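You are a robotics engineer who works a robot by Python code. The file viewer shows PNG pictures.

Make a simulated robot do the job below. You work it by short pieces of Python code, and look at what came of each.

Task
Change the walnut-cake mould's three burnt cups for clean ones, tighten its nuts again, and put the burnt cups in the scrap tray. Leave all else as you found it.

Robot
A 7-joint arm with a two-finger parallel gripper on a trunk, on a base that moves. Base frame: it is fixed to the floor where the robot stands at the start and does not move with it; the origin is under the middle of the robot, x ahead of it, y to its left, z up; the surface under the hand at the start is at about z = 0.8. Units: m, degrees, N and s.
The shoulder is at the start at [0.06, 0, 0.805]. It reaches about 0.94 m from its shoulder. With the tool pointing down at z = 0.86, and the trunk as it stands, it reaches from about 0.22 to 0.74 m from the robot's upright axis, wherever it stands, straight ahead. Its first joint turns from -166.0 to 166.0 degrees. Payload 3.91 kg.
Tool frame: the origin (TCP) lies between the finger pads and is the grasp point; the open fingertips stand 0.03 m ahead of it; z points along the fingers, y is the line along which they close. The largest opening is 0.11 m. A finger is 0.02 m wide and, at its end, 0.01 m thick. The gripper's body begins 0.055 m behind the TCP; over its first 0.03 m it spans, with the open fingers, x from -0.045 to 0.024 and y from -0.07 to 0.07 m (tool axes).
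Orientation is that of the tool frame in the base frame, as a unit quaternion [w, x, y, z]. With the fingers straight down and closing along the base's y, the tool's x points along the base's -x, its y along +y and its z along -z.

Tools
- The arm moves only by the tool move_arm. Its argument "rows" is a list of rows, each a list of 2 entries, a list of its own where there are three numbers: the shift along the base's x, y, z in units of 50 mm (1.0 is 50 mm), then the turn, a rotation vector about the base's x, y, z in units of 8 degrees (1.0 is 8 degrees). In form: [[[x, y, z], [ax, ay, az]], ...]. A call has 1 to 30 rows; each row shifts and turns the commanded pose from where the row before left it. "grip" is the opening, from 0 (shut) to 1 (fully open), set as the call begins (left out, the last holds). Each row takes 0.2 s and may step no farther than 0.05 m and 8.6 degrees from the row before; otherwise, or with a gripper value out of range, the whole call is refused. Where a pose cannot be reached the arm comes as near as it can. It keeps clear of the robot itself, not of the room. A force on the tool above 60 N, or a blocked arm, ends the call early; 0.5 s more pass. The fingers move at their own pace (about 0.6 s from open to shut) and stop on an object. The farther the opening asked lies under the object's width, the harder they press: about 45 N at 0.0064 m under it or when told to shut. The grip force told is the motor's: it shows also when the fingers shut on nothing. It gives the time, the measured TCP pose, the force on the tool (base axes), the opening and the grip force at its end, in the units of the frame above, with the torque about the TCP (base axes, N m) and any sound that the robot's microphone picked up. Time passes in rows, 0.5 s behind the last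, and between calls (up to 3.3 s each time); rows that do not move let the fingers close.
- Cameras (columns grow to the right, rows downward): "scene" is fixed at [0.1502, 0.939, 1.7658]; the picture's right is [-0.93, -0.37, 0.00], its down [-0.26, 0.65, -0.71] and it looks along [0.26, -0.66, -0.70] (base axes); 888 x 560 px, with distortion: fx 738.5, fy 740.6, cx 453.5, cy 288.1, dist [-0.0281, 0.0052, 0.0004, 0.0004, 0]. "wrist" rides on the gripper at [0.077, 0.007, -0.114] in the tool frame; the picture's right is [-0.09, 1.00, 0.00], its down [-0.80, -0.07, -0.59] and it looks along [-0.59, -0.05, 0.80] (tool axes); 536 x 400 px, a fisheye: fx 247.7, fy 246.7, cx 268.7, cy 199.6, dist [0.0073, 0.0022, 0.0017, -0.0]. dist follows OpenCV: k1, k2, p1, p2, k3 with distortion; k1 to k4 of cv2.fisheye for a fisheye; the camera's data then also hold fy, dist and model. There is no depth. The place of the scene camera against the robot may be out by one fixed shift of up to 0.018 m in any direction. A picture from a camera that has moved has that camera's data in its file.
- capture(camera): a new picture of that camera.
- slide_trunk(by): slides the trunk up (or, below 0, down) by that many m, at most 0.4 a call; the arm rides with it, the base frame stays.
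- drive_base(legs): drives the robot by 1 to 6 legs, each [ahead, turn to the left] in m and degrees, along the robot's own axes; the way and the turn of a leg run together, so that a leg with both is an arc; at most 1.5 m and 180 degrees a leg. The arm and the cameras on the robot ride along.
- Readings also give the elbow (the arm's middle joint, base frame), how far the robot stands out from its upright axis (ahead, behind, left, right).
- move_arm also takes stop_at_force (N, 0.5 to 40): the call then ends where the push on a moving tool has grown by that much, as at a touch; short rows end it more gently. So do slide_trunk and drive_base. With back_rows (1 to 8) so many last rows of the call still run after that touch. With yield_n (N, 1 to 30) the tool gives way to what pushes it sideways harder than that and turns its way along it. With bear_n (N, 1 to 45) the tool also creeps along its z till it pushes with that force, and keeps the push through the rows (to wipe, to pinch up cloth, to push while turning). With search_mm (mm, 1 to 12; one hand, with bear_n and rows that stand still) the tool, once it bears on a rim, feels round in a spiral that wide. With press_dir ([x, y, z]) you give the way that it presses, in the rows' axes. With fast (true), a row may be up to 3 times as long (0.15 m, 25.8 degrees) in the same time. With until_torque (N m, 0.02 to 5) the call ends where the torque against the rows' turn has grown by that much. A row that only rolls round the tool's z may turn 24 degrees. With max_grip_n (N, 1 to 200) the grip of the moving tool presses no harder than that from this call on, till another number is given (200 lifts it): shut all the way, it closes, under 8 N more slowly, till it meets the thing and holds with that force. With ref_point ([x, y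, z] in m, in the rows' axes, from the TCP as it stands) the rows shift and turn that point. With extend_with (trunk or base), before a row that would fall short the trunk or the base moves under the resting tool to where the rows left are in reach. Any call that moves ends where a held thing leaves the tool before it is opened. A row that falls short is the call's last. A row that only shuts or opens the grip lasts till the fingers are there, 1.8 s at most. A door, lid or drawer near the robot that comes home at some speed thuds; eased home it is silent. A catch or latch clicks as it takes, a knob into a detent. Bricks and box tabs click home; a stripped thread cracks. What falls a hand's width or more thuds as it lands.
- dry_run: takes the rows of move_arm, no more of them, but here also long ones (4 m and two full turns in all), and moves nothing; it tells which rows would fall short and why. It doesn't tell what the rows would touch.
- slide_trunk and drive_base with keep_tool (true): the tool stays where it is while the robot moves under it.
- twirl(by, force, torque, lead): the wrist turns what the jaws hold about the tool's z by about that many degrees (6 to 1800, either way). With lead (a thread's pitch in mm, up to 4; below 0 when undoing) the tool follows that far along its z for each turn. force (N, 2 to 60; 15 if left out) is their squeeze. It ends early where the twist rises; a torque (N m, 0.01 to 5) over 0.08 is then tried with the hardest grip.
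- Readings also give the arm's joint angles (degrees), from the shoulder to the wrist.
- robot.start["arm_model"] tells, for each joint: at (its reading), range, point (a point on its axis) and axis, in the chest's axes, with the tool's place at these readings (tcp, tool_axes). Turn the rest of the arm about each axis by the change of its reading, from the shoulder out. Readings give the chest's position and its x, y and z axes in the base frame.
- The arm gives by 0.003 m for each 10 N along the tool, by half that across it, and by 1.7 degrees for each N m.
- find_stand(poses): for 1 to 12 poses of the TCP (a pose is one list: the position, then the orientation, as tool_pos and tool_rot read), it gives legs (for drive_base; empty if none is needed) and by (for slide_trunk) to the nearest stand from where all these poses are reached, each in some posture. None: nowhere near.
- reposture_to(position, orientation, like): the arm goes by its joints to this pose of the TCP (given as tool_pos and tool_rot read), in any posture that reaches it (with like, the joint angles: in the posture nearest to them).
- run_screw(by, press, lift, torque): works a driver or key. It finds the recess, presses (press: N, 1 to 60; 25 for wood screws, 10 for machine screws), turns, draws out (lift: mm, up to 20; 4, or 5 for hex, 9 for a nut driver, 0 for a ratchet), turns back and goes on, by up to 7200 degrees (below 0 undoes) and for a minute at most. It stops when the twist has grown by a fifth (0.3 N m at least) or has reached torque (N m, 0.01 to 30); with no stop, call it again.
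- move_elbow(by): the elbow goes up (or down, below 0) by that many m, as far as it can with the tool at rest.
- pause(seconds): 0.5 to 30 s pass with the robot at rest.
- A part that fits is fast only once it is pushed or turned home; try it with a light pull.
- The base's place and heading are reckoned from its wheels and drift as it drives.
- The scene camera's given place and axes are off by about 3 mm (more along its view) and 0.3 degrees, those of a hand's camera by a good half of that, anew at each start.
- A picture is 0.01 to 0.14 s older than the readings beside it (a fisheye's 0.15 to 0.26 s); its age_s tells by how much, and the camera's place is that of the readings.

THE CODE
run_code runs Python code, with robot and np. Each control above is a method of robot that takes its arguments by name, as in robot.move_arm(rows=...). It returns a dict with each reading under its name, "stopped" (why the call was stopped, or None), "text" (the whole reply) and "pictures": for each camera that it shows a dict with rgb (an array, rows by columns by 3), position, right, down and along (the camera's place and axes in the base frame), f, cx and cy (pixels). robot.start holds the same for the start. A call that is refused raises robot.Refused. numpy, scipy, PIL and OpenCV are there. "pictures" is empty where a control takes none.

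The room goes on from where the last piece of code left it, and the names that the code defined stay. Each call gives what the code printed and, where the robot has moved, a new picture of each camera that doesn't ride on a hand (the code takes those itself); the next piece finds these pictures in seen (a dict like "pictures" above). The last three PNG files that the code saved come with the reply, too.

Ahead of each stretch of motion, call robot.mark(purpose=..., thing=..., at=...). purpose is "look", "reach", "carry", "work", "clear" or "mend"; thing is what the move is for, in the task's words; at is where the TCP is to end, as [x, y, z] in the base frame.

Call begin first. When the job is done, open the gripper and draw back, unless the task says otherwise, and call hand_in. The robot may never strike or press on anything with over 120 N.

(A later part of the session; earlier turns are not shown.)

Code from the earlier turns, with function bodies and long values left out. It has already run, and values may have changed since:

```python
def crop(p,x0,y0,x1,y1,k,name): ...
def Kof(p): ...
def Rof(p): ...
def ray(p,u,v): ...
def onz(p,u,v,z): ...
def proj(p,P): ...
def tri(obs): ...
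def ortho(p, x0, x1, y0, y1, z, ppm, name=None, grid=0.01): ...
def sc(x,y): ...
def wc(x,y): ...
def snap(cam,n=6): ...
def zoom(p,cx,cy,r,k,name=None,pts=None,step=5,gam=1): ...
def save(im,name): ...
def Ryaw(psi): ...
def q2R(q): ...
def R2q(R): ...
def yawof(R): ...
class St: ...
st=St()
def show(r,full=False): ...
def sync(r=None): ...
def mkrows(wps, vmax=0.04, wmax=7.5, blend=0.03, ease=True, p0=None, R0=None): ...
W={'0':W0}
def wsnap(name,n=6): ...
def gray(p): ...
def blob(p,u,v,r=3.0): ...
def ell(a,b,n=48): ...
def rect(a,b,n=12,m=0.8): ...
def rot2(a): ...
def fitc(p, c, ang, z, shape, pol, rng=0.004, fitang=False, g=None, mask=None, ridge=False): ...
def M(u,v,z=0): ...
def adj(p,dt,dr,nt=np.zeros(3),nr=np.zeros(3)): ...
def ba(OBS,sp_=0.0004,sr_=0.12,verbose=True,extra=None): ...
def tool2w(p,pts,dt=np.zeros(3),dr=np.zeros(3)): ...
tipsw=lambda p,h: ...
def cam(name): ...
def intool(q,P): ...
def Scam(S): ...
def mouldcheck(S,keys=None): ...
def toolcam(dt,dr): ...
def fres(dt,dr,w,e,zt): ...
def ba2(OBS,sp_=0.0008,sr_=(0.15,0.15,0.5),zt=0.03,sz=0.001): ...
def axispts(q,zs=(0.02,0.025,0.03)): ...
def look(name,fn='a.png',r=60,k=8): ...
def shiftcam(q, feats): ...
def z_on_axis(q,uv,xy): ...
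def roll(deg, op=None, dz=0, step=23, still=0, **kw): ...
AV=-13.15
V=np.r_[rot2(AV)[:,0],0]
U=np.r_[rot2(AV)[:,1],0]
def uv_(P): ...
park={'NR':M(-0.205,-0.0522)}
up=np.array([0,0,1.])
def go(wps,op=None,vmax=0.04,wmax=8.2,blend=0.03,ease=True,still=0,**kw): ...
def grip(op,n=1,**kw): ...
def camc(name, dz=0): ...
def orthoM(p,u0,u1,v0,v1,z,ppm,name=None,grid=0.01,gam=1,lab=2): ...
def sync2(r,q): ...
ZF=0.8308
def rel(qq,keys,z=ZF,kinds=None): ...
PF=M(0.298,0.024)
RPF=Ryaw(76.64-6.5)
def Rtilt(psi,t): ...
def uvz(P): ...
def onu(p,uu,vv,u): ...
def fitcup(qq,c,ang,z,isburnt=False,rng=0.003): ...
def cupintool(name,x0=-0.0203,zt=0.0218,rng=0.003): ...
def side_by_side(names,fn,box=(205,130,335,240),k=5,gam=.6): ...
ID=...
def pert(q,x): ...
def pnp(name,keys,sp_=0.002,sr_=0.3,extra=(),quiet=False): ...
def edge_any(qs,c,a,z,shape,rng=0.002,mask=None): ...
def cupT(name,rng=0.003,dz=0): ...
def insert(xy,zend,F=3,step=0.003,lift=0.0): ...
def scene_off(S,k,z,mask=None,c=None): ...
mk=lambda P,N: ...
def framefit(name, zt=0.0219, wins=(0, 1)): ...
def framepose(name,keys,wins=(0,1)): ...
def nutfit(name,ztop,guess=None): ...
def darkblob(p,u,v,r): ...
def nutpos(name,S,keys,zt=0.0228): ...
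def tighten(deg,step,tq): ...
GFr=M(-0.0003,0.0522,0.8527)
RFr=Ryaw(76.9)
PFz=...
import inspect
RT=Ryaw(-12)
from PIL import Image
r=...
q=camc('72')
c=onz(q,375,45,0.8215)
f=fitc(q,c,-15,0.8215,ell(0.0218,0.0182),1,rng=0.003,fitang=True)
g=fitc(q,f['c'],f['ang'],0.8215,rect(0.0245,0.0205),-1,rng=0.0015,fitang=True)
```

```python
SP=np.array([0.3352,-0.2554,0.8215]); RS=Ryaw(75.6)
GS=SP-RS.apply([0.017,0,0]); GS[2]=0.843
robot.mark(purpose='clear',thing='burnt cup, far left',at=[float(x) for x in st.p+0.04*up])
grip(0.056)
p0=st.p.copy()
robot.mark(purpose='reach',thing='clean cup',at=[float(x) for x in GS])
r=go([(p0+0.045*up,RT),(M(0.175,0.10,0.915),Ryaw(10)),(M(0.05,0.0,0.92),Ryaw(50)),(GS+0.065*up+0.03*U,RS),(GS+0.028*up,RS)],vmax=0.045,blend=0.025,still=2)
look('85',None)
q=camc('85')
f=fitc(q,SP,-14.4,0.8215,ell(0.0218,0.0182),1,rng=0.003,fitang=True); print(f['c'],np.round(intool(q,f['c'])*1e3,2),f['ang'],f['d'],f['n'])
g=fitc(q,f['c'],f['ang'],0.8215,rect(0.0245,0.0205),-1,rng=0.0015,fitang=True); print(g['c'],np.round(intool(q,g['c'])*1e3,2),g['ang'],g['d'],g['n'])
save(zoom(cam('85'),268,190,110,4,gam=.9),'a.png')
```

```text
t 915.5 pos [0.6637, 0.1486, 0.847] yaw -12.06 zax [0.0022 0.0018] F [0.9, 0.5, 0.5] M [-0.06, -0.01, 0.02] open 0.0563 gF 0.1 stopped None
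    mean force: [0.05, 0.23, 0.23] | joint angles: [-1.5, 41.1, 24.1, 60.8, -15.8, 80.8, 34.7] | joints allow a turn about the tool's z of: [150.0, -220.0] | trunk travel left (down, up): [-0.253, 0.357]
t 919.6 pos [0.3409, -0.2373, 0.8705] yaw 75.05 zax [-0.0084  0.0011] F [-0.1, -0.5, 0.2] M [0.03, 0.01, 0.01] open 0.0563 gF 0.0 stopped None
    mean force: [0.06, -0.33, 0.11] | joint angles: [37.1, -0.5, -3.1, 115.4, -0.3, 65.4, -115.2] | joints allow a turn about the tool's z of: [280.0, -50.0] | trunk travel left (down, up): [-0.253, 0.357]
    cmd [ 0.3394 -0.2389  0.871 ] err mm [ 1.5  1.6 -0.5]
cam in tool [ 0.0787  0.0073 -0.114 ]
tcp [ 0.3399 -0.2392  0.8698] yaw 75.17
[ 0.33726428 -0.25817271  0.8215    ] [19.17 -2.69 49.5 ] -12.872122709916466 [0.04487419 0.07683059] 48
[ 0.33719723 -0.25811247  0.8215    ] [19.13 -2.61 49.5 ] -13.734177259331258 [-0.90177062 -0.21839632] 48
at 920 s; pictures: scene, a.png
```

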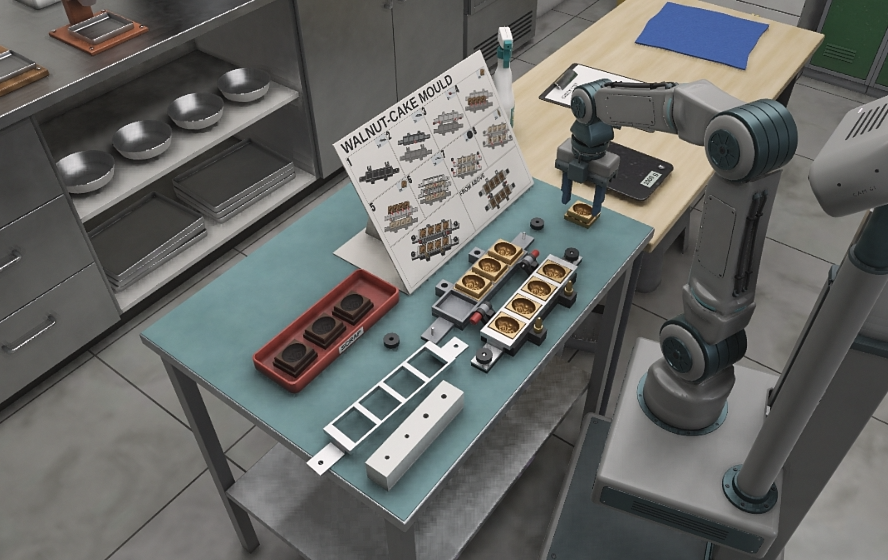

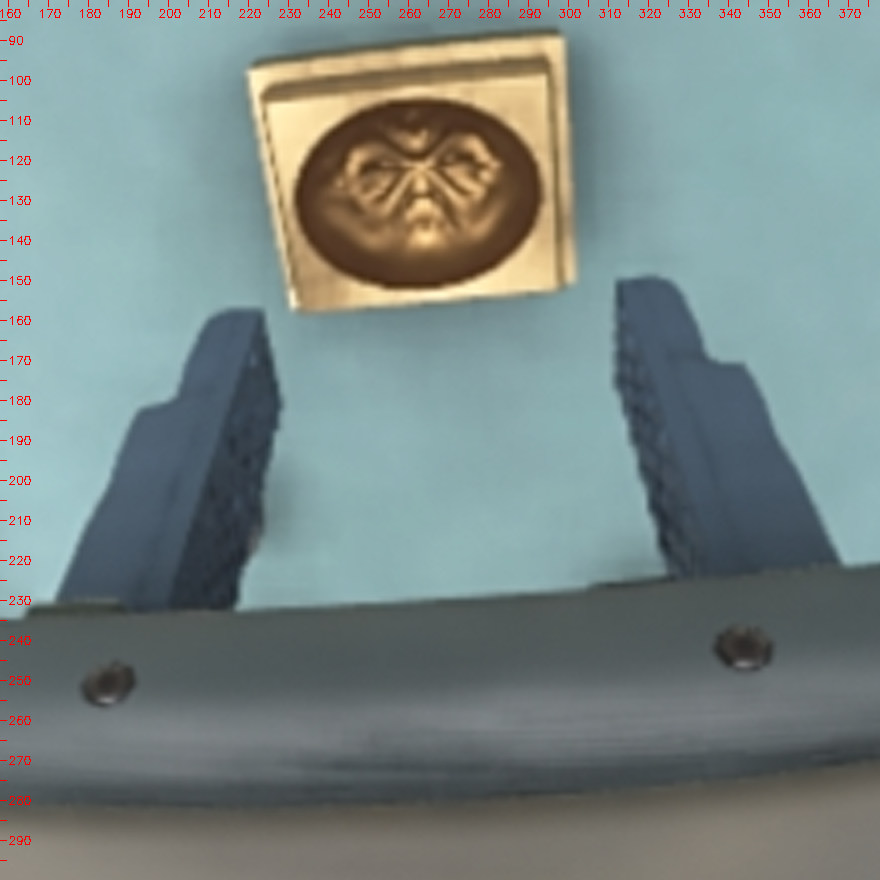

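```python
RS=Ryaw(76.6); c=np.array([0.33705,-0.2581,0.8215])
GS=c-RS.apply([0.017,0,0]); GS[2]=0.8435
robot.mark(purpose='reach',thing='clean cup',at=[float(x) for x in GS])
r=go([(GS+0.015*up,RS),(GS,None)],op=0.059,vmax=0.01,blend=0.004,stop_at_force=5)
if not r['stopped']:
    r=grip(0)
    look('86',None); f=cupintool('86',0.017,0.0218)
    save(zoom(cam('86'),268,160,70,6,gam=.9),'a.png')
```

```text
t 921.2 pos [0.3409, -0.2405, 0.8436] yaw 76.10 zax [-0.0072 -0.0005] F [0.6, -0.4, 0.0] M [0.0, 0.01, -0.01] open 0.0591 gF 0.0 stopped None
    joint angles: [37.1, 1.4, -3.4, 118.0, -0.2, 60.9, -116.5] | joints allow a turn about the tool's z of: [290.0, -50.0] | trunk travel left (down, up): [-0.253, 0.357]
    cmd [ 0.341  -0.2416  0.8435] err mm [-0.1  1.1  0.1]
t 922.3 pos [0.3406, -0.2406, 0.844] yaw 76.19 zax [-0.0028  0.0003] F [-0.1, -1.1, -0.5] M [-0.01, 0.01, 0.0] open 0.0494 gF 44.9 stopped None
    mean force: [-0.3, 0.13, 0.4] | joint angles: [37.2, 1.2, -3.5, 118.1, 0.1, 60.7, -116.8] | joints allow a turn about the tool's z of: [290.0, -50.0] | trunk travel left (down, up): [-0.253, 0.357]
cam in tool [ 0.0777  0.0069 -0.1145]
tcp [ 0.3406 -0.2412  0.8442] yaw 76.19
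86 in tool [15.89  0.13 21.8 ] dang 0.35 [0.3 0.3] 48
at 922 s; pictures: scene, a.png
```

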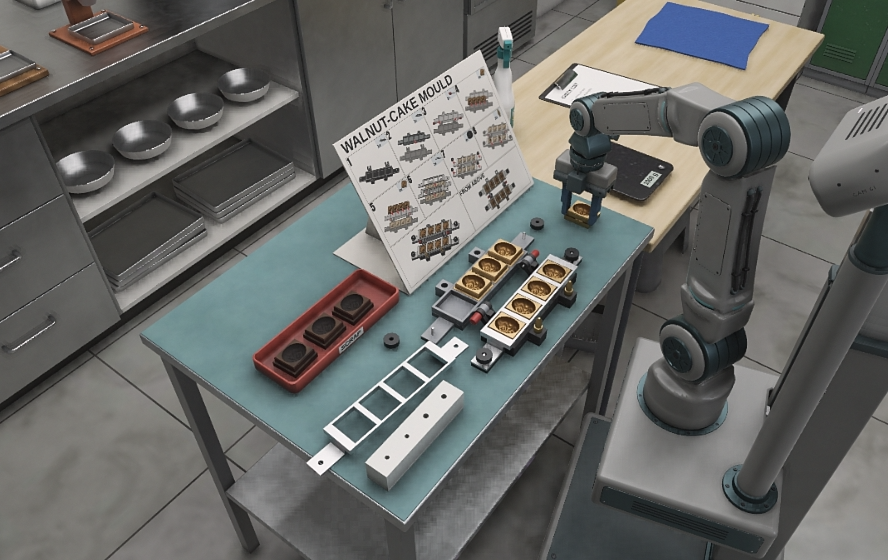

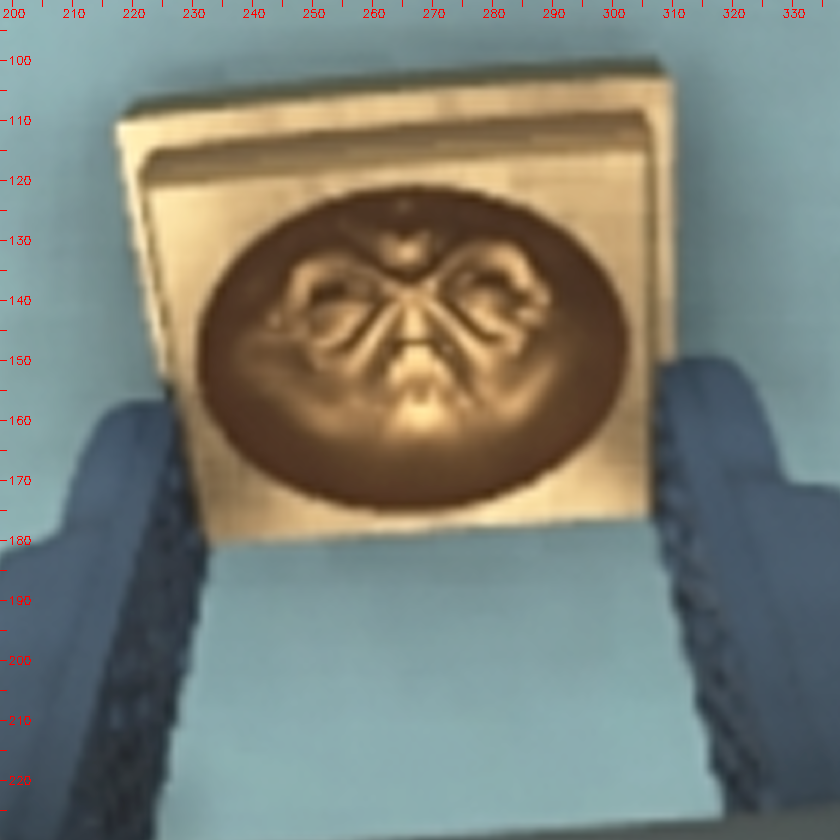

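```python
R3=Ryaw(77.1)
G3c=M(0.0813+0.0157-0.0009,0.0522-0.0003,0.8530)
robot.mark(purpose='carry',thing='clean cup',at=[float(x) for x in G3c])
p0=st.p.copy()
r=go([(p0+0.03*up,None),(M(-0.22,0.01,0.908),R3),(M(0.08,0.052,0.908),R3),(G3c+0.035*up,R3),(G3c+0.017*up,R3)],vmax=0.04,blend=0.018,still=2)
look('87',None); f=cupintool('87',0.016,0.0218)
q=pnp('87',['F2','N2','N3','pL']); print(np.round(uvz(q['tcp']),4))
for zt in (0.0218,0.0226):
    z=q['tcp'][2]-zt
    f=fitc(q,ID['F3'],AV,z,ell(0.0218,0.0182),1,rng=0.003,fitang=True); print(np.round(uvz(f['c']),4),round(f['ang'],2),f['d'],f['n'])
save(zoom(cam('87'),268,160,110,4,gam=.9),'a.png')
```

```text
t 925.4 pos [0.481, 0.1009, 0.8712] yaw 76.76 zax [-0.0031 -0.0025] F [0.1, 0.3, -2.3] M [-0.03, -0.01, 0.05] open 0.0494 gF 44.3 stopped None
    mean force: [0.31, 0.15, -1.68] | joint angles: [12.2, 10.2, 29.1, 104.1, -5.4, 67.2, -58.1] | joints allow a turn about the tool's z of: [230.0, -120.0] | trunk travel left (down, up): [-0.253, 0.357]
    cmd [0.4815 0.099  0.87  ] err mm [-0.5  1.9  1.2]
cam in tool [ 0.0769  0.0064 -0.1139]
tcp [0.4812 0.101  0.8707] yaw 76.89
87 in tool [15.87  0.14 21.8 ] dang 0.15 [0.32 0.34] 48
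87 true-cmd mm (u,v,z) [ 0.78  0.48 -1.28] rot [-0.14 -0.17 -0.48] yaw 76.62 res [-0.04  0.01  0.12 -0.52  0.42  0.05 -1.46  0.39]
[0.0969 0.0524 0.8687]
[0.081  0.0523 0.8469] -13.13 [0.32899777 0.32849488] 48
[0.0814 0.0523 0.8461] -12.99 [0.47249332 0.44467282] 48
at 925 s; pictures: scene, a.png
```

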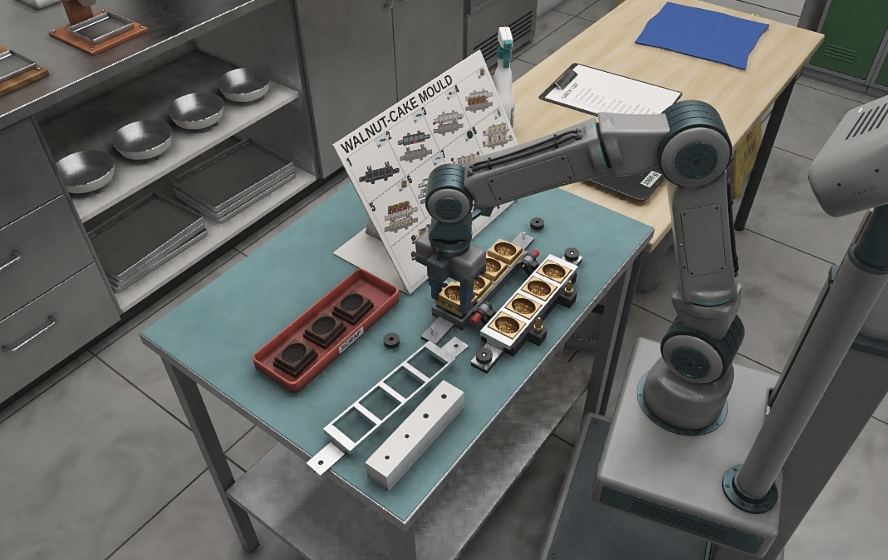

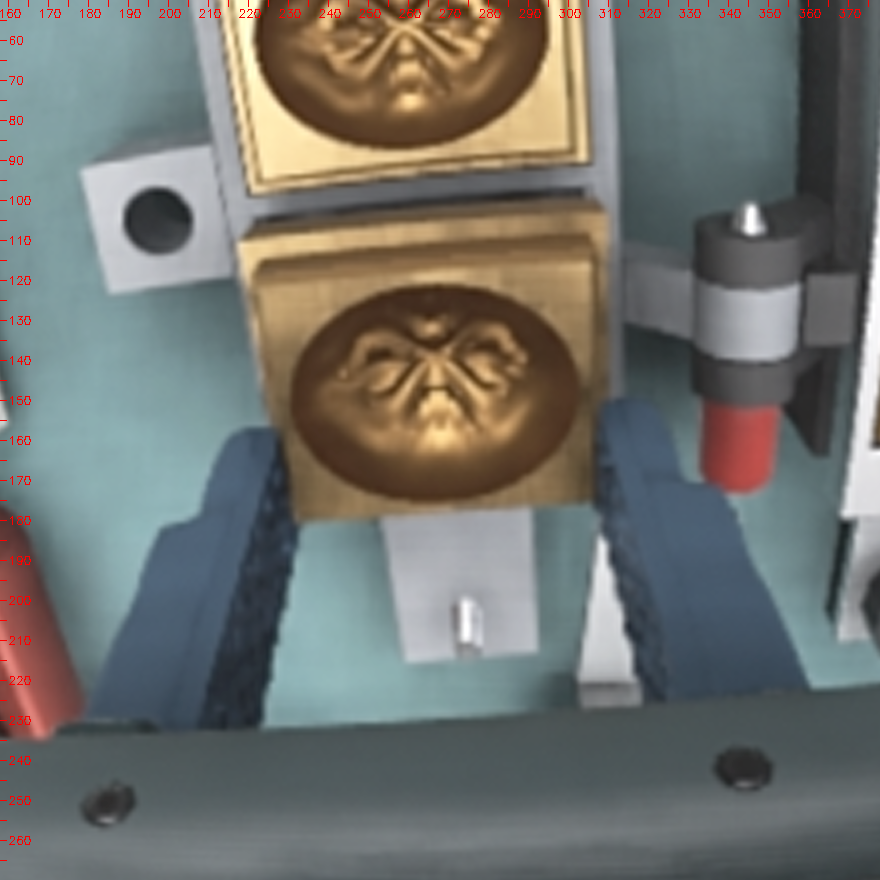

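```python
r=insert(st.p[:2],0.848,F=3)
look('88',None); q=pnp('88',['F2','N2','N3','pL']); print(np.round(uvz(q['tcp']),4))
f=fitc(q,ID['F3'],AV,ZF,ell(0.0218,0.0182),1,rng=0.004,fitang=True); print(np.round(uvz(f['c']),4),round(f['ang'],2),f['d'],f['n'])
f=cupintool('88',0.016,0.0218)
save(zoom(cam('88'),268,160,110,4,gam=.9),'a.png')
```

```text
t 927.7 pos [0.4813, 0.1009, 0.8532] yaw 76.76 zax [-0.0031 -0.0025] F [1.0, 1.3, 1.2] M [0.0, 0.03, 0.01] open 0.0494 gF 44.7 stopped stopped in row 9: the force on the tool changed by as much as was asked; the commanded pose now lies on the row's line, as far along as the tool got
    joint angles: [11.9, 11.0, 28.9, 105.9, -5.9, 64.7, -57.6] | joints allow a turn about the tool's z of: [230.0, -120.0] | trunk travel left (down, up): [-0.253, 0.357] | stopped in row 9: the force on the tool changed by as much as was asked; the commanded pose now lies on the row's line, as far along as the tool got
cam in tool [ 0.0791  0.0072 -0.1135]
tcp [0.4803 0.0991 0.8524] yaw 76.76
88 true-cmd mm (u,v,z) [ 1.17  0.12 -0.5 ] rot [ 0.06 -0.77 -0.29] yaw 76.81 res [-0.06 -0.08  0.34 -0.01  0.11  0.52 -0.7  -0.32]
[0.0973 0.052  0.8527]
[0.0815 0.0522 0.8308] -11.84 [0.35006216 0.40641721] 47
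88 in tool [15.88  0.15 21.8 ] dang -0.30 [0.33 0.32] 48
at 928 s; pictures: scene, a.png
```

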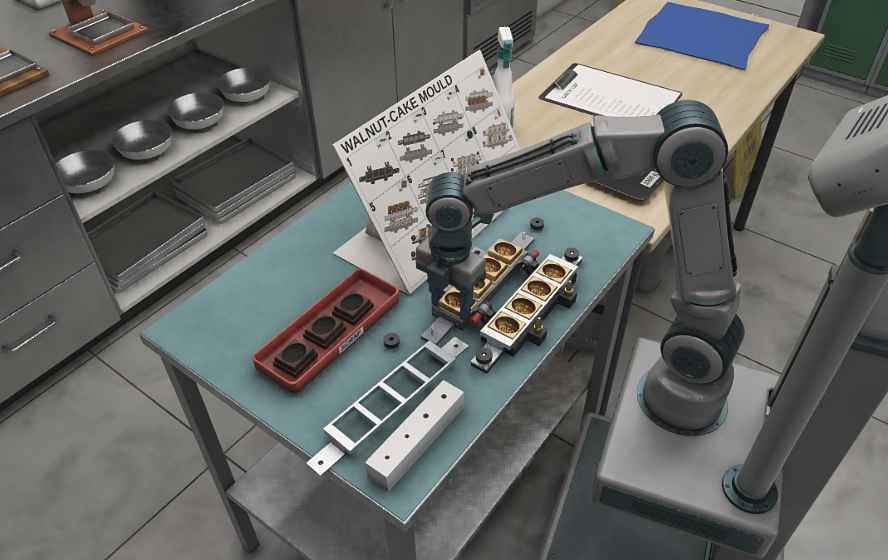

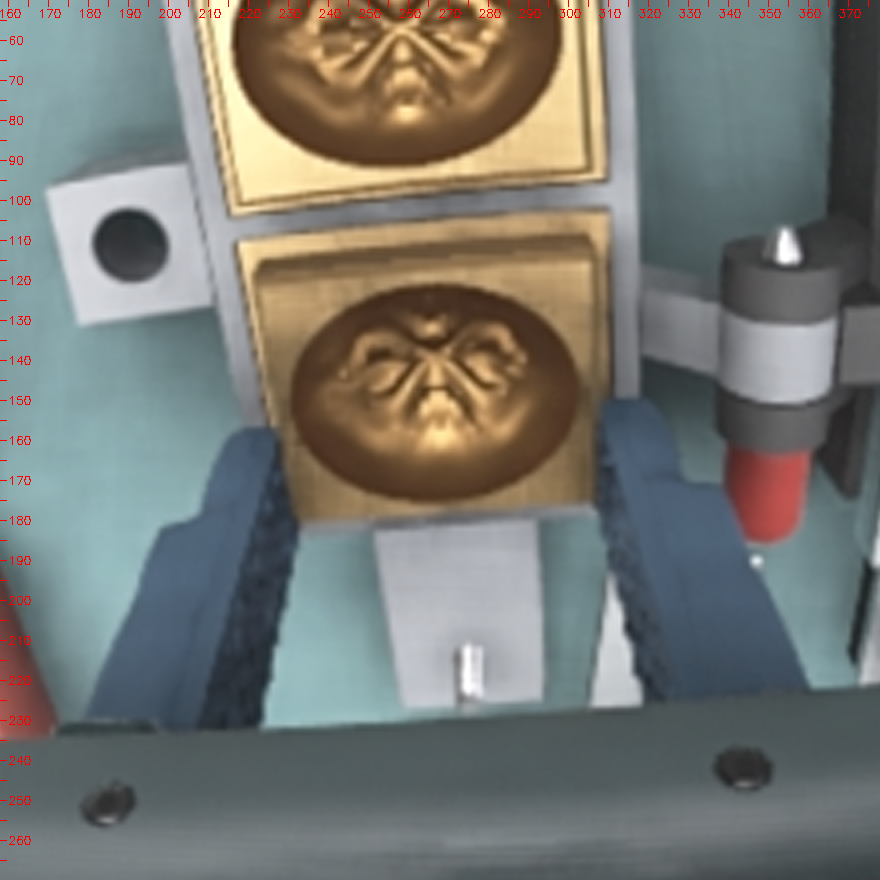

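```python
print(PF,PFz,yawof(RPF),GFr,yawof(RFr))
robot.mark(purpose='clear',thing='clean cup',at=[float(x) for x in st.p+0.03*up])
grip(0.058)
p0=st.p.copy(); GP=np.r_[PF[:2],0.8459]
robot.mark(purpose='reach',thing='far frame',at=[float(x) for x in GP])
r=go([(p0+0.02*up,None)],vmax=0.02,ease=False)
r=go([(p0+0.038*up+0.015*U,None),(GP+0.045*up-0.03*U,RPF),(GP+0.02*up,RPF)],op=0.069,vmax=0.04,blend=0.02,still=2)
look('89',None)
save(zoom(cam('89'),268,160,130,3,gam=.9),'a.png')
print(sorted(W.keys())[-15:])
```

```text
[0.50021602 0.30192576 0.        ] [0.50021602 0.30192576 0.8459    ] 70.14 [0.45981295 0.00503231 0.8527    ] 76.90000000000002
t 928.3 pos [0.4809, 0.0995, 0.8524] yaw 76.76 zax [-0.0031 -0.0025] F [-0.3, 0.4, 0.6] M [0.02, -0.02, -0.01] open 0.0582 gF 0.1 stopped None
    mean force: [0.03, -0.14, 0.48] | joint angles: [12.1, 10.9, 28.9, 106.1, -5.8, 64.7, -57.9] | joints allow a turn about the tool's z of: [230.0, -120.0] | trunk travel left (down, up): [-0.253, 0.357]
t 929.1 pos [0.4814, 0.0986, 0.8732] yaw 76.76 zax [-0.0031 -0.0025] F [0.4, 0.2, 0.3] M [0.0, -0.02, 0.0] open 0.0582 gF 0.0 stopped None
    joint angles: [12.2, 9.8, 28.9, 103.8, -5.1, 67.8, -58.4] | joints allow a turn about the tool's z of: [230.0, -170.0] | trunk travel left (down, up): [-0.253, 0.357]
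    cmd [0.4815 0.099  0.8732] err mm [-0.1 -0.4  0. ]
t 931.2 pos [0.4997, 0.3046, 0.866] yaw 69.80 zax [-0.0011  0.0016] F [0.3, 0.0, 0.8] M [-0.01, 0.02, -0.01] open 0.0695 gF 0.0 stopped None
    mean force: [0.11, 0.2, 0.27] | joint angles: [-12.5, 26.8, 31.8, 83.5, -14.2, 73.8, -24.4] | joints allow a turn about the tool's z of: [210.0, -180.0] | trunk travel left (down, up): [-0.253, 0.357]
    cmd [0.5002 0.3019 0.8659] err mm [-0.5  2.7  0.1]
cam in tool [ 0.0782  0.0055 -0.115 ]
tcp [0.5002 0.3028 0.8664] yaw 69.95
['78', '79', '8', '80', '81', '82', '83', '84', '85', '86', '87', '88', '89', '9', 'S']
at 931 s; pictures: scene, a.png
```

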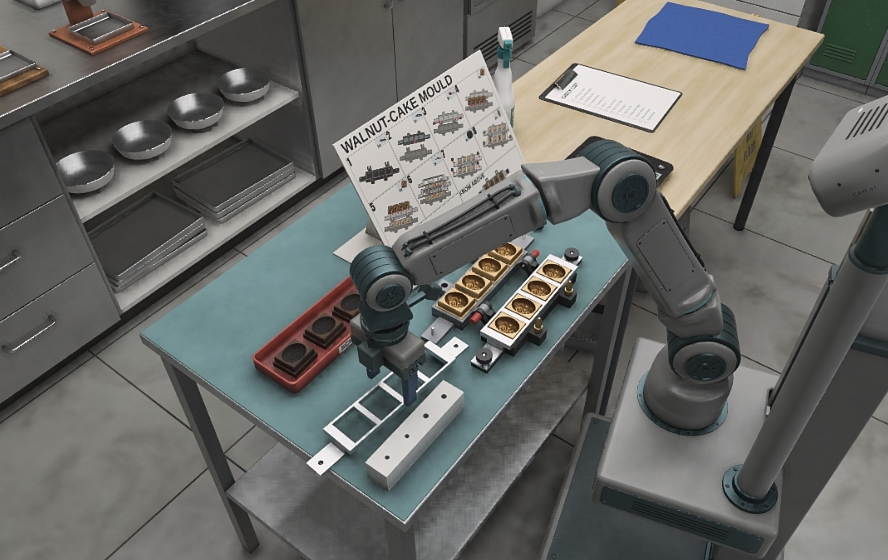

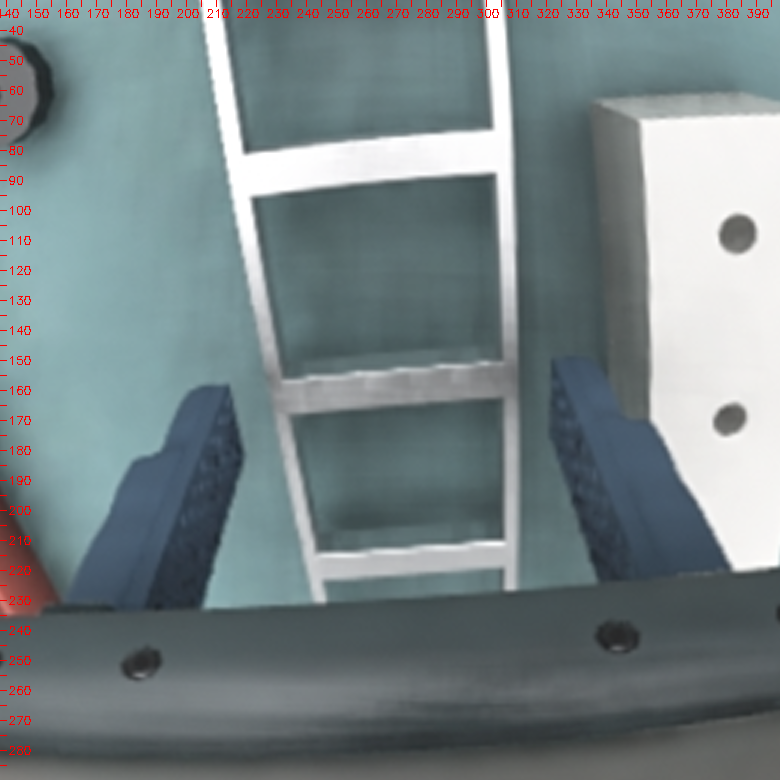

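```python
o=framefit('89',zt=0.0419,wins=(0,1,2))
for n in ['77','78','79','80']:
    print(n,np.round(W[n]['cp'],4),round(yawof(W[n]['cR']),2))
o=framefit('79'); o=framefit('78')
```

```text
89 win 0 [ 8.02e+01 -6.00e-02] dang 0.45 [0.04 0.15] 48
89 win 1 [26.3   0.22] dang 0.38 [0.26 0.05] 48
89 win 2 [-27.88   0.39] dang 0.44 [ 0.18 -0.04] 46
77 [0.4599 0.0053 0.872 ] 76.85
78 [0.4598 0.005  0.8527] 76.9
79 [0.4598 0.005  0.8747] 76.9
80 [0.5002 0.3019 0.8459] 70.14
79 win 0 [80.83 -0.17] dang 0.11 [-0.09 -0.02] 42
79 win 1 [27.23  0.03] dang -0.07 [ 0.07 -0.03] 46
78 win 0 [80.81 -0.2 ] dang 0.02 [-0.08 -0.03] 43
78 win 1 [2.72e+01 2.00e-02] dang 0.11 [ 0.05 -0.04] 47
at 931 s; pictures: none, as the robot has not moved
```

```python
Rg=Ryaw(70.45); GP2=GP+Rg.apply([-0.0008,0.0002,0])
robot.mark(purpose='reach',thing='far frame',at=[float(x) for x in GP2])
r=go([(GP2+0.01*up,Rg),(GP2,None)],vmax=0.01,blend=0.004,stop_at_force=5)
if not r['stopped']:
    r=grip(0)
    if 0.056<r['opening']<0.061 if 'opening' in r else True:
        robot.mark(purpose='carry',thing='far frame',at=[float(x) for x in GFr])
        r=go([(GP2+0.025*up,None),(GP2+0.052*up-0.02*U,None),(M(0.16,0.045,0.899),Ryaw(75.5)),(GFr+0.044*up+0.012*U,Ryaw(77.1)),(GFr+0.022*up,Ryaw(77.1))],vmax=0.03,blend=0.012,still=2)
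        look('90',None)
        framepose('90',['N0','N1','N2','pR']); framepose('79',['N0','N1','N2','pR'])
        Image.fromarray(W['90']['rgb']).resize((1072,800),Image.LANCZOS).save('a.png')
```

```text
t 932.5 pos [0.4996, 0.3028, 0.8455] yaw 69.80 zax [-0.0011  0.0016] F [0.5, 0.4, -0.7] M [0.01, -0.02, 0.02] open 0.0695 gF 0.1 stopped None
    joint angles: [-12.6, 27.4, 31.5, 85.9, -14.6, 70.9, -23.9] | joints allow a turn about the tool's z of: [210.0, -180.0] | trunk travel left (down, up): [-0.253, 0.357]
    cmd [0.5003 0.3027 0.8459] err mm [-0.7  0.1 -0.4]
t 933.3 pos [0.4999, 0.3029, 0.8454] yaw 70.30 zax [-0.0023  0.0033] F [0.0, 0.5, -0.1] M [0.02, 0.01, 0.01] open 0.0587 gF 45.0 stopped None
    mean force: [-0.21, -0.06, 0.38] | joint angles: [-12.5, 27.5, 31.6, 85.8, -14.6, 70.9, -24.4] | joints allow a turn about the tool's z of: [210.0, -180.0] | trunk travel left (down, up): [-0.253, 0.357]
t 936.6 pos [0.4597, 0.0059, 0.8743] yaw 76.60 zax [-0.004   0.0019] F [-0.6, 0.0, -2.2] M [0.0, 0.0, 0.01] open 0.0587 gF 44.8 stopped None
    mean force: [0.14, -0.06, -2.22] | joint angles: [19.6, 4.2, 21.4, 109.5, -1.5, 66.7, -74.2] | joints allow a turn about the tool's z of: [240.0, -100.0] | trunk travel left (down, up): [-0.253, 0.357]
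    cmd [0.4598 0.005  0.8747] err mm [-0.1  0.9 -0.4]
cam in tool [ 0.0771  0.0063 -0.1153]
tcp [0.46   0.0056 0.8752] yaw 76.62
90 true-cmd mm (u,v,z) [ 0.24  1.49 -0.45] rot [-0.08  0.04 -0.28] yaw 76.82 res [-0.08 -0.2   0.12 -0.15  0.03  0.02 -0.11  0.42]
90 win 0 [80.85  0.35] dang -0.23 [0.15 0.18] 42
90 win 1 [26.83  0.15] dang -0.25 [0.25 0.13] 48
   cam end [-152.3   53.4  831.6]
   far end [152.7  53.5 831.1]
79 true-cmd mm (u,v,z) [-0.3  -0.04  1.09] rot [ 0.01  0.06 -0.13] yaw 76.77 res [-0.07 -0.39  0.14 -0.1   0.14  0.05 -0.23  0.55]
79 win 0 [80.83 -0.17] dang 0.11 [-0.09 -0.02] 42
79 win 1 [27.23  0.03] dang -0.07 [ 0.07 -0.03] 46
   cam end [-152.9   52.   832.9]
   far end [152.1  52.4 832.9]
at 937 s; pictures: scene, a.png
```

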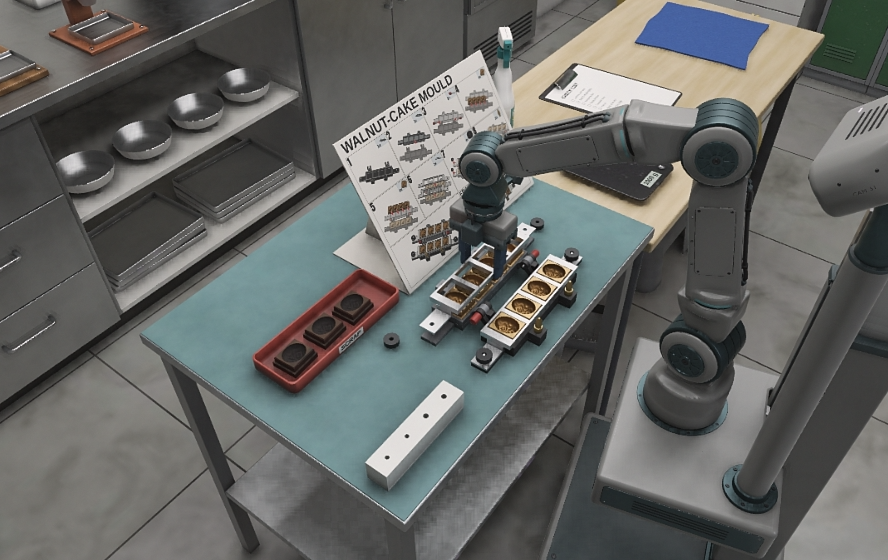

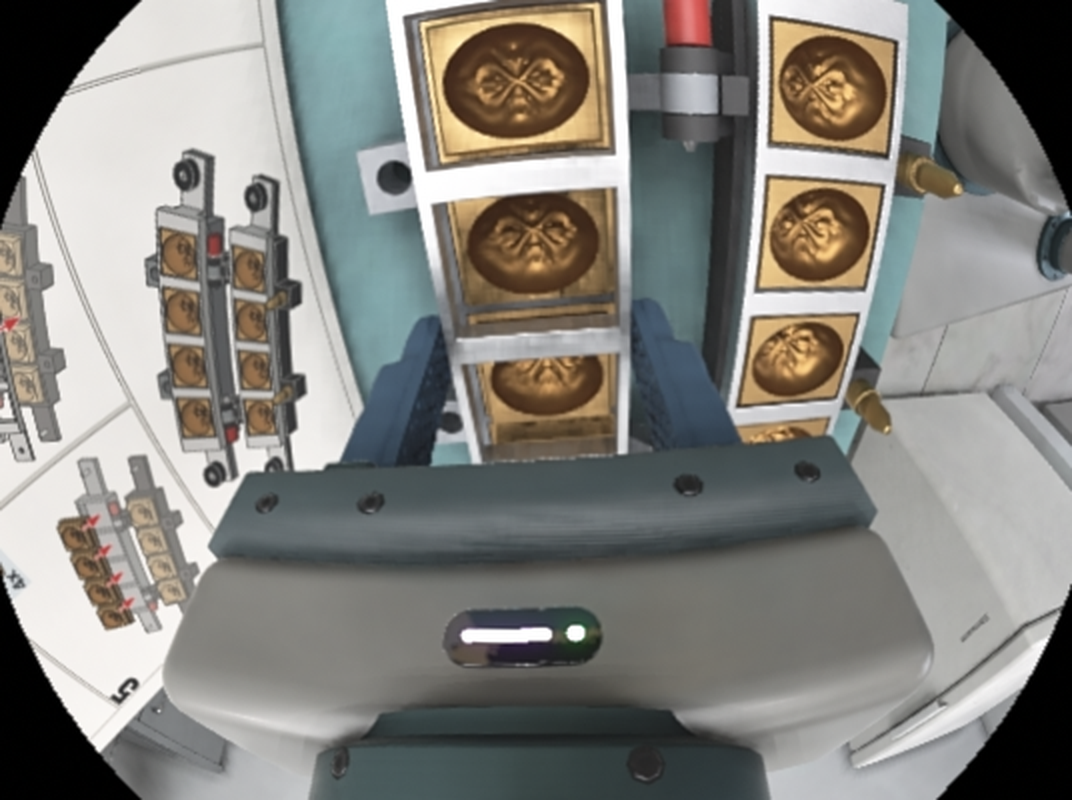

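```python
r=go([(st.p-0.0016*V-0.0003*U-0.003*up,Ryaw(77.38))],vmax=0.004,still=2,stop_at_force=5)
look('91',None)
framepose('91',['N0','N1','N2','pR'])
```

```text
t 937.8 pos [0.4591, 0.005, 0.8714] yaw 77.09 zax [-0.0056  0.0006] F [0.0, 0.1, -1.6] M [-0.03, 0.02, 0.0] open 0.0587 gF 45.2 stopped None
    mean force: [-0.31, -0.21, -1.59] | joint angles: [19.6, 4.2, 21.4, 110.1, -1.5, 66.2, -74.7] | joints allow a turn about the tool's z of: [240.0, -100.0] | trunk travel left (down, up): [-0.253, 0.357]
    cmd [0.4582 0.0051 0.8717] err mm [ 0.9 -0.1 -0.3]
cam in tool [ 0.0772  0.0074 -0.1138]
tcp [0.4585 0.0051 0.8709] yaw 77.25
91 true-cmd mm (u,v,z) [-0.05  1.45 -0.63] rot [-0.   -0.02 -0.12] yaw 77.26 res [-0.07 -0.23  0.11 -0.11  0.09  0.04 -0.16  0.36]
91 win 0 [80.82  0.34] dang -0.35 [0.16 0.14] 44
91 win 1 [26.87  0.17] dang -0.24 [0.24 0.12] 47
   cam end [-152.8   52.9  828.2]
   far end [152.2  50.7 828.2]
at 938 s; pictures: scene
```

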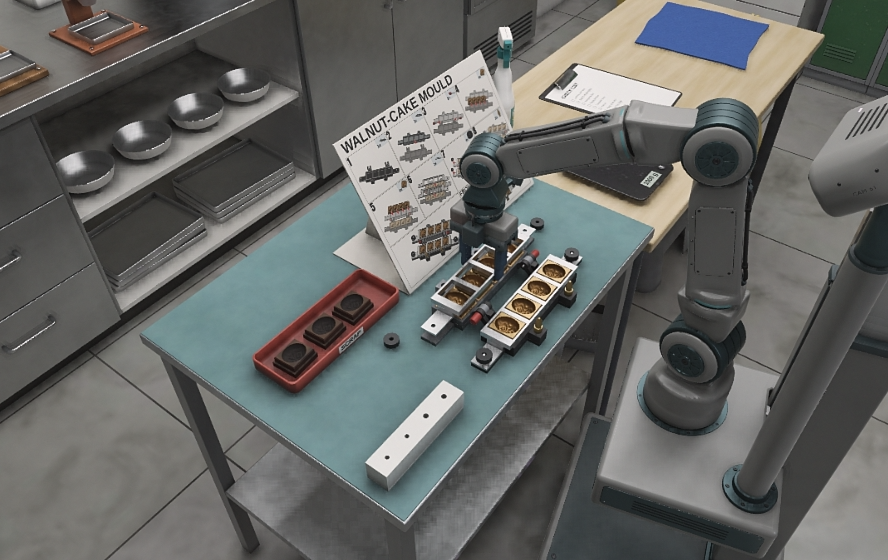

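```python
r=insert(st.p[:2],0.849,F=6)
look('92',None)
framepose('92',['N0','N1','N2','pR']); framepose('78',['N0','N1','N2','pR'])
Image.fromarray(W['92']['rgb']).resize((1072,800),Image.LANCZOS).save('a.png')
```

```text
t 940.3 pos [0.4585, 0.005, 0.8534] yaw 77.09 zax [-0.0056  0.0006] F [0.5, -1.7, -1.4] M [0.0, 0.01, -0.04] open 0.0587 gF 44.8 stopped stopped in row 9: the force on the tool changed by as much as was asked; the commanded pose now lies on the row's line, as far along as the tool got
    joint angles: [19.3, 5.1, 21.3, 112.2, -1.9, 63.3, -74.3] | joints allow a turn about the tool's z of: [250.0, -100.0] | trunk travel left (down, up): [-0.253, 0.357] | stopped in row 9: the force on the tool changed by as much as was asked; the commanded pose now lies on the row's line, as far along as the tool got
cam in tool [ 0.0769  0.0068 -0.1148]
tcp [0.4585 0.0053 0.8539] yaw 77.20
92 true-cmd mm (u,v,z) [-0.12  0.92 -0.39] rot [ 0.06 -0.18 -0.19] yaw 77.19 res [ 0.02 -0.33  0.24 -0.    0.03  0.09 -0.43  0.23]
92 win 0 [80.9   0.33] dang -0.23 [0.18 0.16] 42
92 win 1 [26.81  0.16] dang -0.12 [0.26 0.12] 47
   cam end [-152.8   52.3  809.8]
   far end [152.2  50.5 810.4]
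78 true-cmd mm (u,v,z) [-0.17  0.97  0.84] rot [-0.02  0.02 -0.23] yaw 76.67 res [-0.03 -0.4   0.15 -0.03  0.09  0.03 -0.27  0.43]
78 win 0 [80.81 -0.2 ] dang 0.02 [-0.08 -0.03] 43
78 win 1 [2.72e+01 2.00e-02] dang 0.11 [ 0.05 -0.04] 47
   cam end [-152.8   52.8  810.7]
   far end [152.2  53.7 810.6]
at 940 s; pictures: scene, a.png
```

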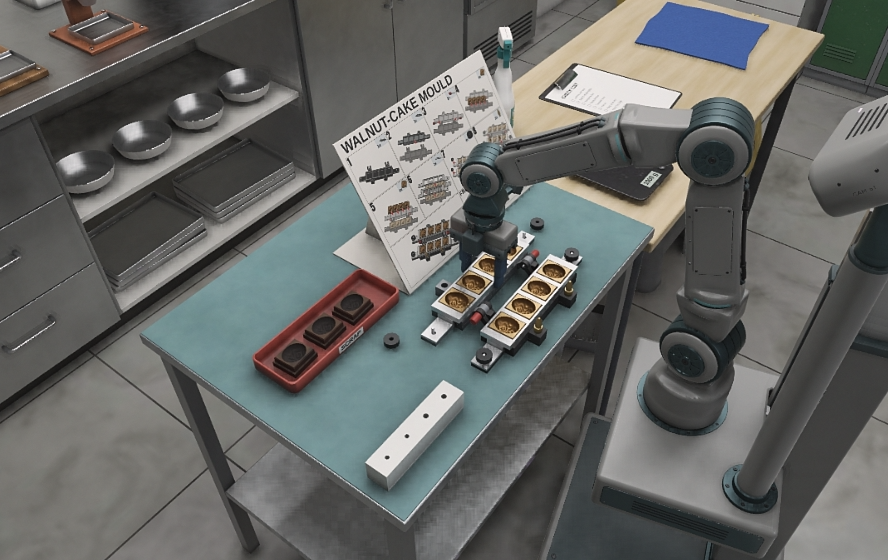

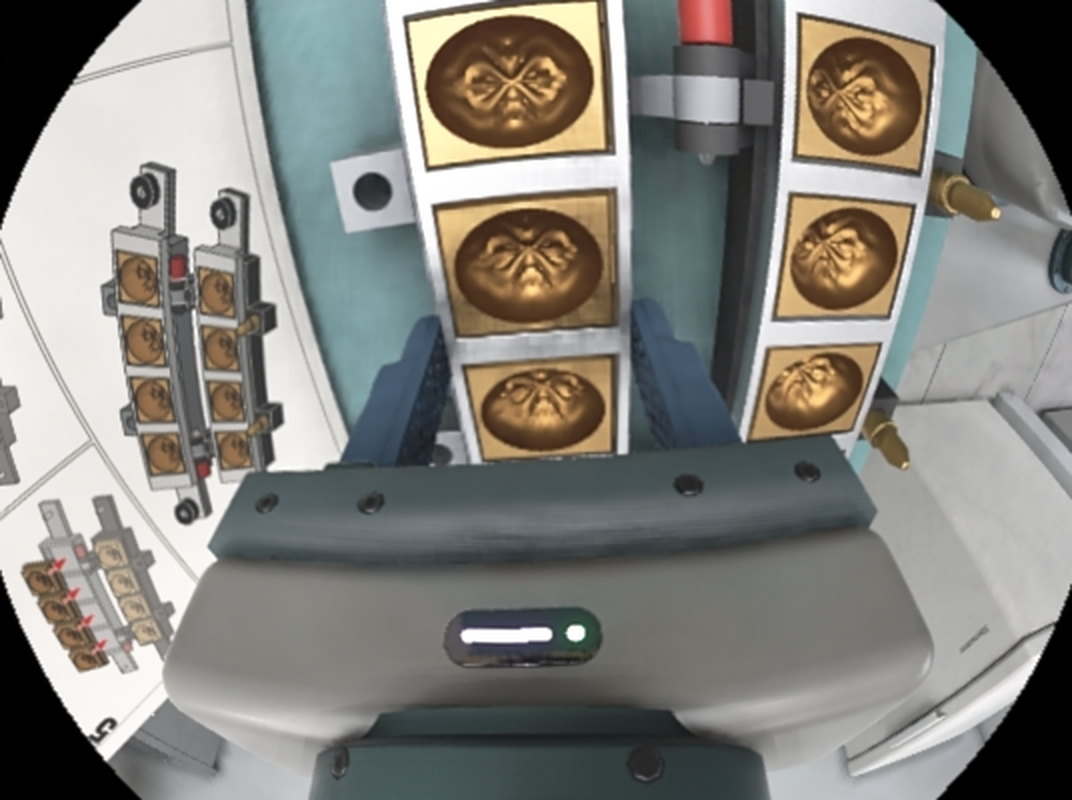

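```python
robot.mark(purpose='clear',thing='far frame',at=[float(x) for x in st.p+0.03*up])
grip(0.068)
p0=st.p.copy(); RN=Ryaw(76.85); GN=np.r_[park['FL'][:2],0.834]
robot.mark(purpose='reach',thing='far left nut',at=[float(x) for x in GN])
r=go([(p0+0.022*up,None)],vmax=0.022,ease=False)
r=go([(p0+0.036*up+0.015*U,None),(GN+0.05*up-0.02*U,RN),(GN+0.024*up,RN)],op=0.040,vmax=0.04,blend=0.02,still=2)
look('93',None)
c1,c2=nutfit('93',0.8128)
save(zoom(cam('93'),268,160,70,6,gam=.8),'a.png')
S=snap('scene',6); qs=Scam(S); save(zoom(qs,490,290,90,5),'b.png')
```

```text
t 940.8 pos [0.4586, 0.0051, 0.8535] yaw 77.09 zax [-0.0056  0.0006] F [-0.2, -0.2, 1.0] M [0.01, 0.01, 0.0] open 0.0675 gF 0.1 stopped None
    mean force: [0.01, 0.18, -0.52] | joint angles: [19.3, 5.1, 21.3, 112.1, -1.9, 63.3, -74.3] | joints allow a turn about the tool's z of: [250.0, -100.0] | trunk travel left (down, up): [-0.253, 0.357]
t 941.6 pos [0.4571, 0.007, 0.8738] yaw 77.09 zax [-0.0028  0.0003] F [-0.5, -0.1, -0.6] M [-0.02, 0.0, -0.01] open 0.0675 gF 0.0 stopped None
    joint angles: [19.4, 3.8, 21.2, 109.8, -1.3, 66.8, -74.9] | joints allow a turn about the tool's z of: [240.0, -100.0] | trunk travel left (down, up): [-0.253, 0.357]
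    cmd [0.4582 0.0051 0.8754] err mm [-1.1  1.9 -1.6]
t 943.8 pos [0.5522, 0.1956, 0.8581] yaw 76.44 zax [-0.0069  0.0022] F [-1.4, 0.6, 0.4] M [-0.02, 0.03, 0.01] open 0.0394 gF 0.1 stopped None
    mean force: [0.29, 0.27, -0.02] | joint angles: [-2.4, 25.7, 27.1, 85.2, -11.7, 72.2, -45.7] | joints allow a turn about the tool's z of: [240.0, -160.0] | trunk travel left (down, up): [-0.253, 0.357]
    cmd [0.5531 0.1941 0.858 ] err mm [-0.9  1.5  0.1]
cam in tool [ 0.0761  0.0059 -0.1136]
tcp [0.553  0.196  0.8571] yaw 76.62
93 hole [ 1.65 -0.89 45.2 ] [-0.82 -0.05] 17 rim [ 2.27 -1.57 45.2 ] [0.96 0.13] 27
at 944 s; pictures: scene, a.png, b.png
```

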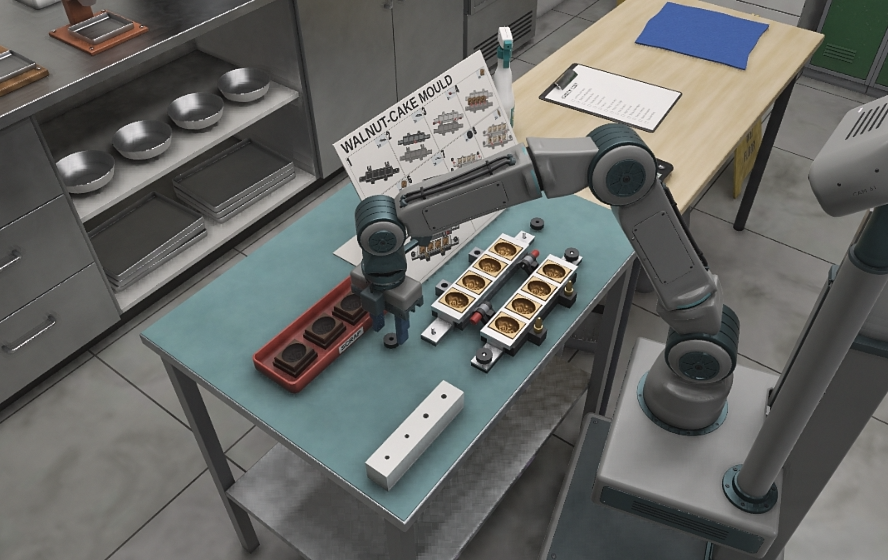

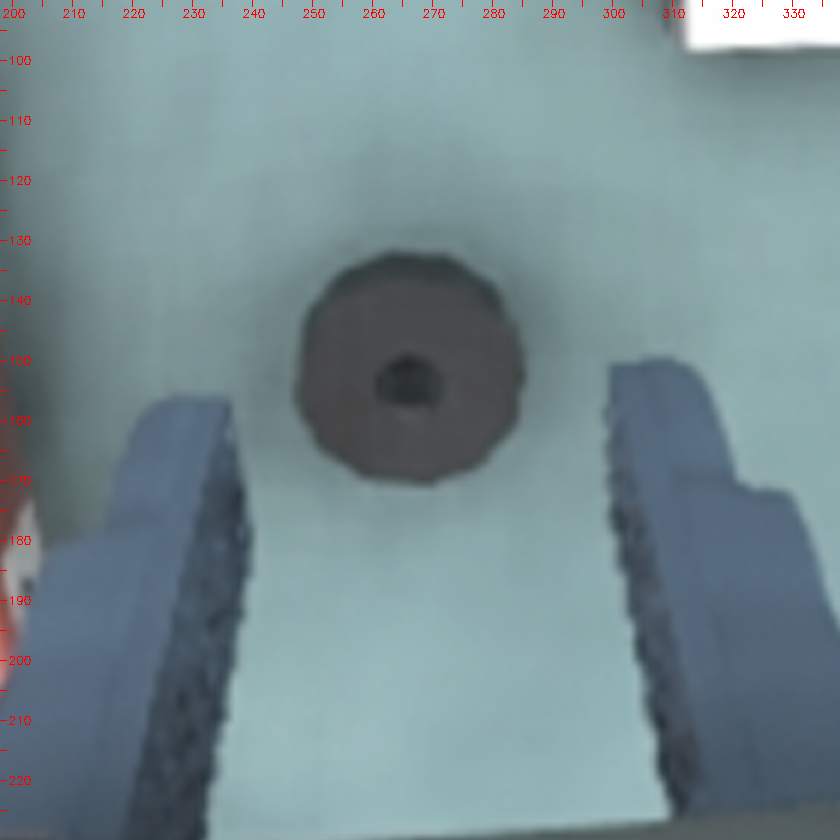

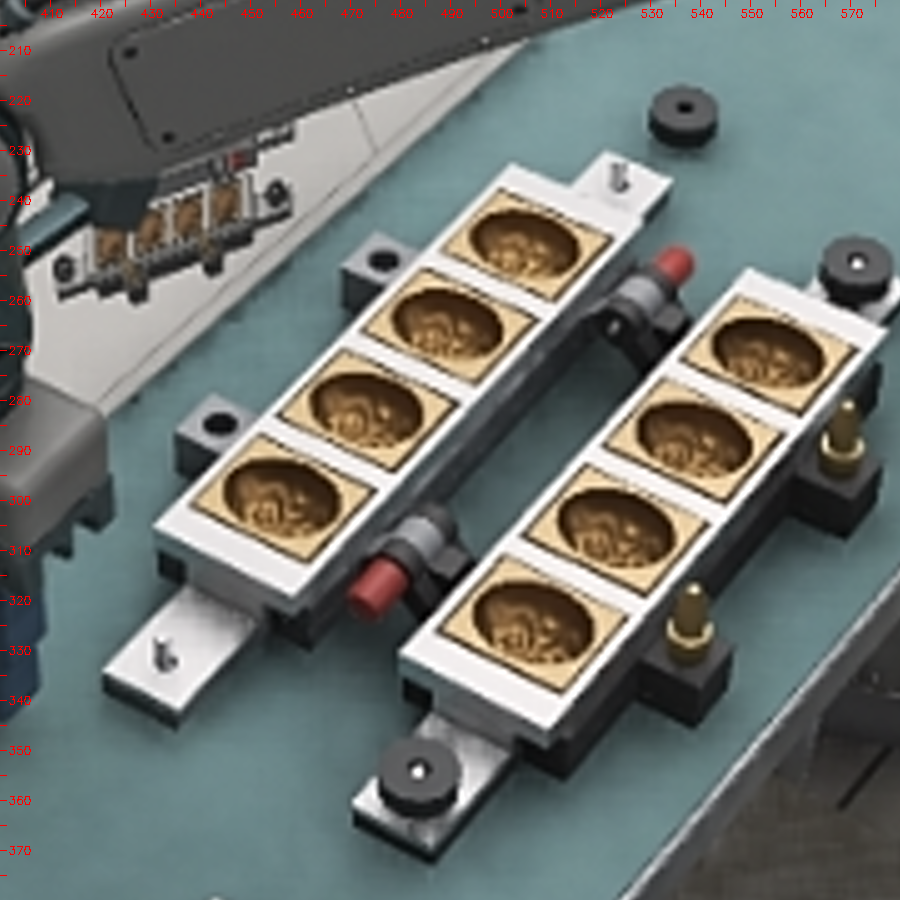

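```python
GN2=np.r_[(st.p+RN.apply([0.0015,-0.001,0]))[:2],0.834]
robot.mark(purpose='reach',thing='far left nut',at=[float(x) for x in GN2])
r=go([(GN2+0.012*up,None),(GN2,None)],vmax=0.012,blend=0.004,stop_at_force=5)
if not r['stopped']:
    r=grip(0)
    look('94',None); nutfit('94',st.p[2]-0.0212)
    HFL=M(0.1525-0.0008,0.0522-0.0005,0.862)
    robot.mark(purpose='carry',thing='far left nut',at=[float(HFL[0]),float(HFL[1]),0.850])
    r=go([(GN2+0.036*up,None),(HFL+0.012*up,None),(HFL,None)],vmax=0.025,blend=0.01,still=2)
    look('95',None); nutfit('95',st.p[2]-0.0212)
    S=snap('scene',8)
    P=nutpos('95',S,['N3','F3','NL'],zt=0.0215)
    save(zoom(cam('95'),268,160,90,4,gam=.8),'a.png'); save(zoom(Scam(S),435,325,30,12),'b.png')
```

```text
t 945.4 pos [0.5542, 0.1939, 0.8331] yaw 76.44 zax [-0.0069  0.0022] F [0.1, -0.1, -0.1] M [-0.01, -0.02, 0.01] open 0.0394 gF 0.0 stopped None
    joint angles: [-2.3, 26.7, 26.7, 87.6, -12.2, 68.9, -45.5] | joints allow a turn about the tool's z of: [270.0, -160.0] | trunk travel left (down, up): [-0.253, 0.357]
    cmd [0.5537 0.1924 0.834 ] err mm [ 0.5  1.5 -0.9]
t 945.9 pos [0.5542, 0.1941, 0.8328] yaw 76.44 zax [-0.0069  0.0022] F [-0.3, 1.3, -0.1] M [0.0, 0.0, 0.01] open 0.0268 gF 45.1 stopped None
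    mean force: [-0.01, -0.4, 0.0] | joint angles: [-2.4, 26.7, 26.6, 87.6, -12.3, 68.9, -45.5] | joints allow a turn about the tool's z of: [270.0, -160.0] | trunk travel left (down, up): [-0.253, 0.357]
cam in tool [ 0.0768  0.0069 -0.1163]
tcp [0.5538 0.1943 0.8346] yaw 76.69
94 hole [-0.27 -0.32 21.2 ] [-1.6  -0.57] 18 rim [-0.99 -0.07 21.2 ] [-0.11 -0.08] 25
t 947.8 pos [0.4935, 0.1535, 0.8619] yaw 76.51 zax [-0.0069  0.0022] F [-0.3, 0.2, -0.1] M [0.0, 0.01, 0.0] open 0.0268 gF 45.1 stopped None
    mean force: [-0.55, -0.18, -1.15] | joint angles: [3.3, 14.7, 27.4, 99.8, -7.0, 67.6, -50.5] | joints allow a turn about the tool's z of: [230.0, -170.0] | trunk travel left (down, up): [-0.253, 0.357]
    cmd [0.4939 0.1532 0.862 ] err mm [-0.4  0.3 -0.1]
cam in tool [ 0.0757  0.0066 -0.1127]
tcp [0.4938 0.1545 0.86  ] yaw 76.59
95 hole [-0.34  0.11 21.2 ] [-0.17 -0.79] 21 rim [ 0.56 -0.08 21.2 ] [1.34 0.26] 23
95 true-cmd mm (u,v,z) [ 0.63  0.74 -0.13] rot [ 0.05 -0.01 -0.07] yaw 76.78 res [-0.04  0.04 -0.01 -0.03  0.03  0.01]
nut top (0.1531, 0.0524, 0.8393) [0.14 0.14] in tool [-0.8  0.  22.6]
at 948 s; pictures: scene, a.png, b.png
```

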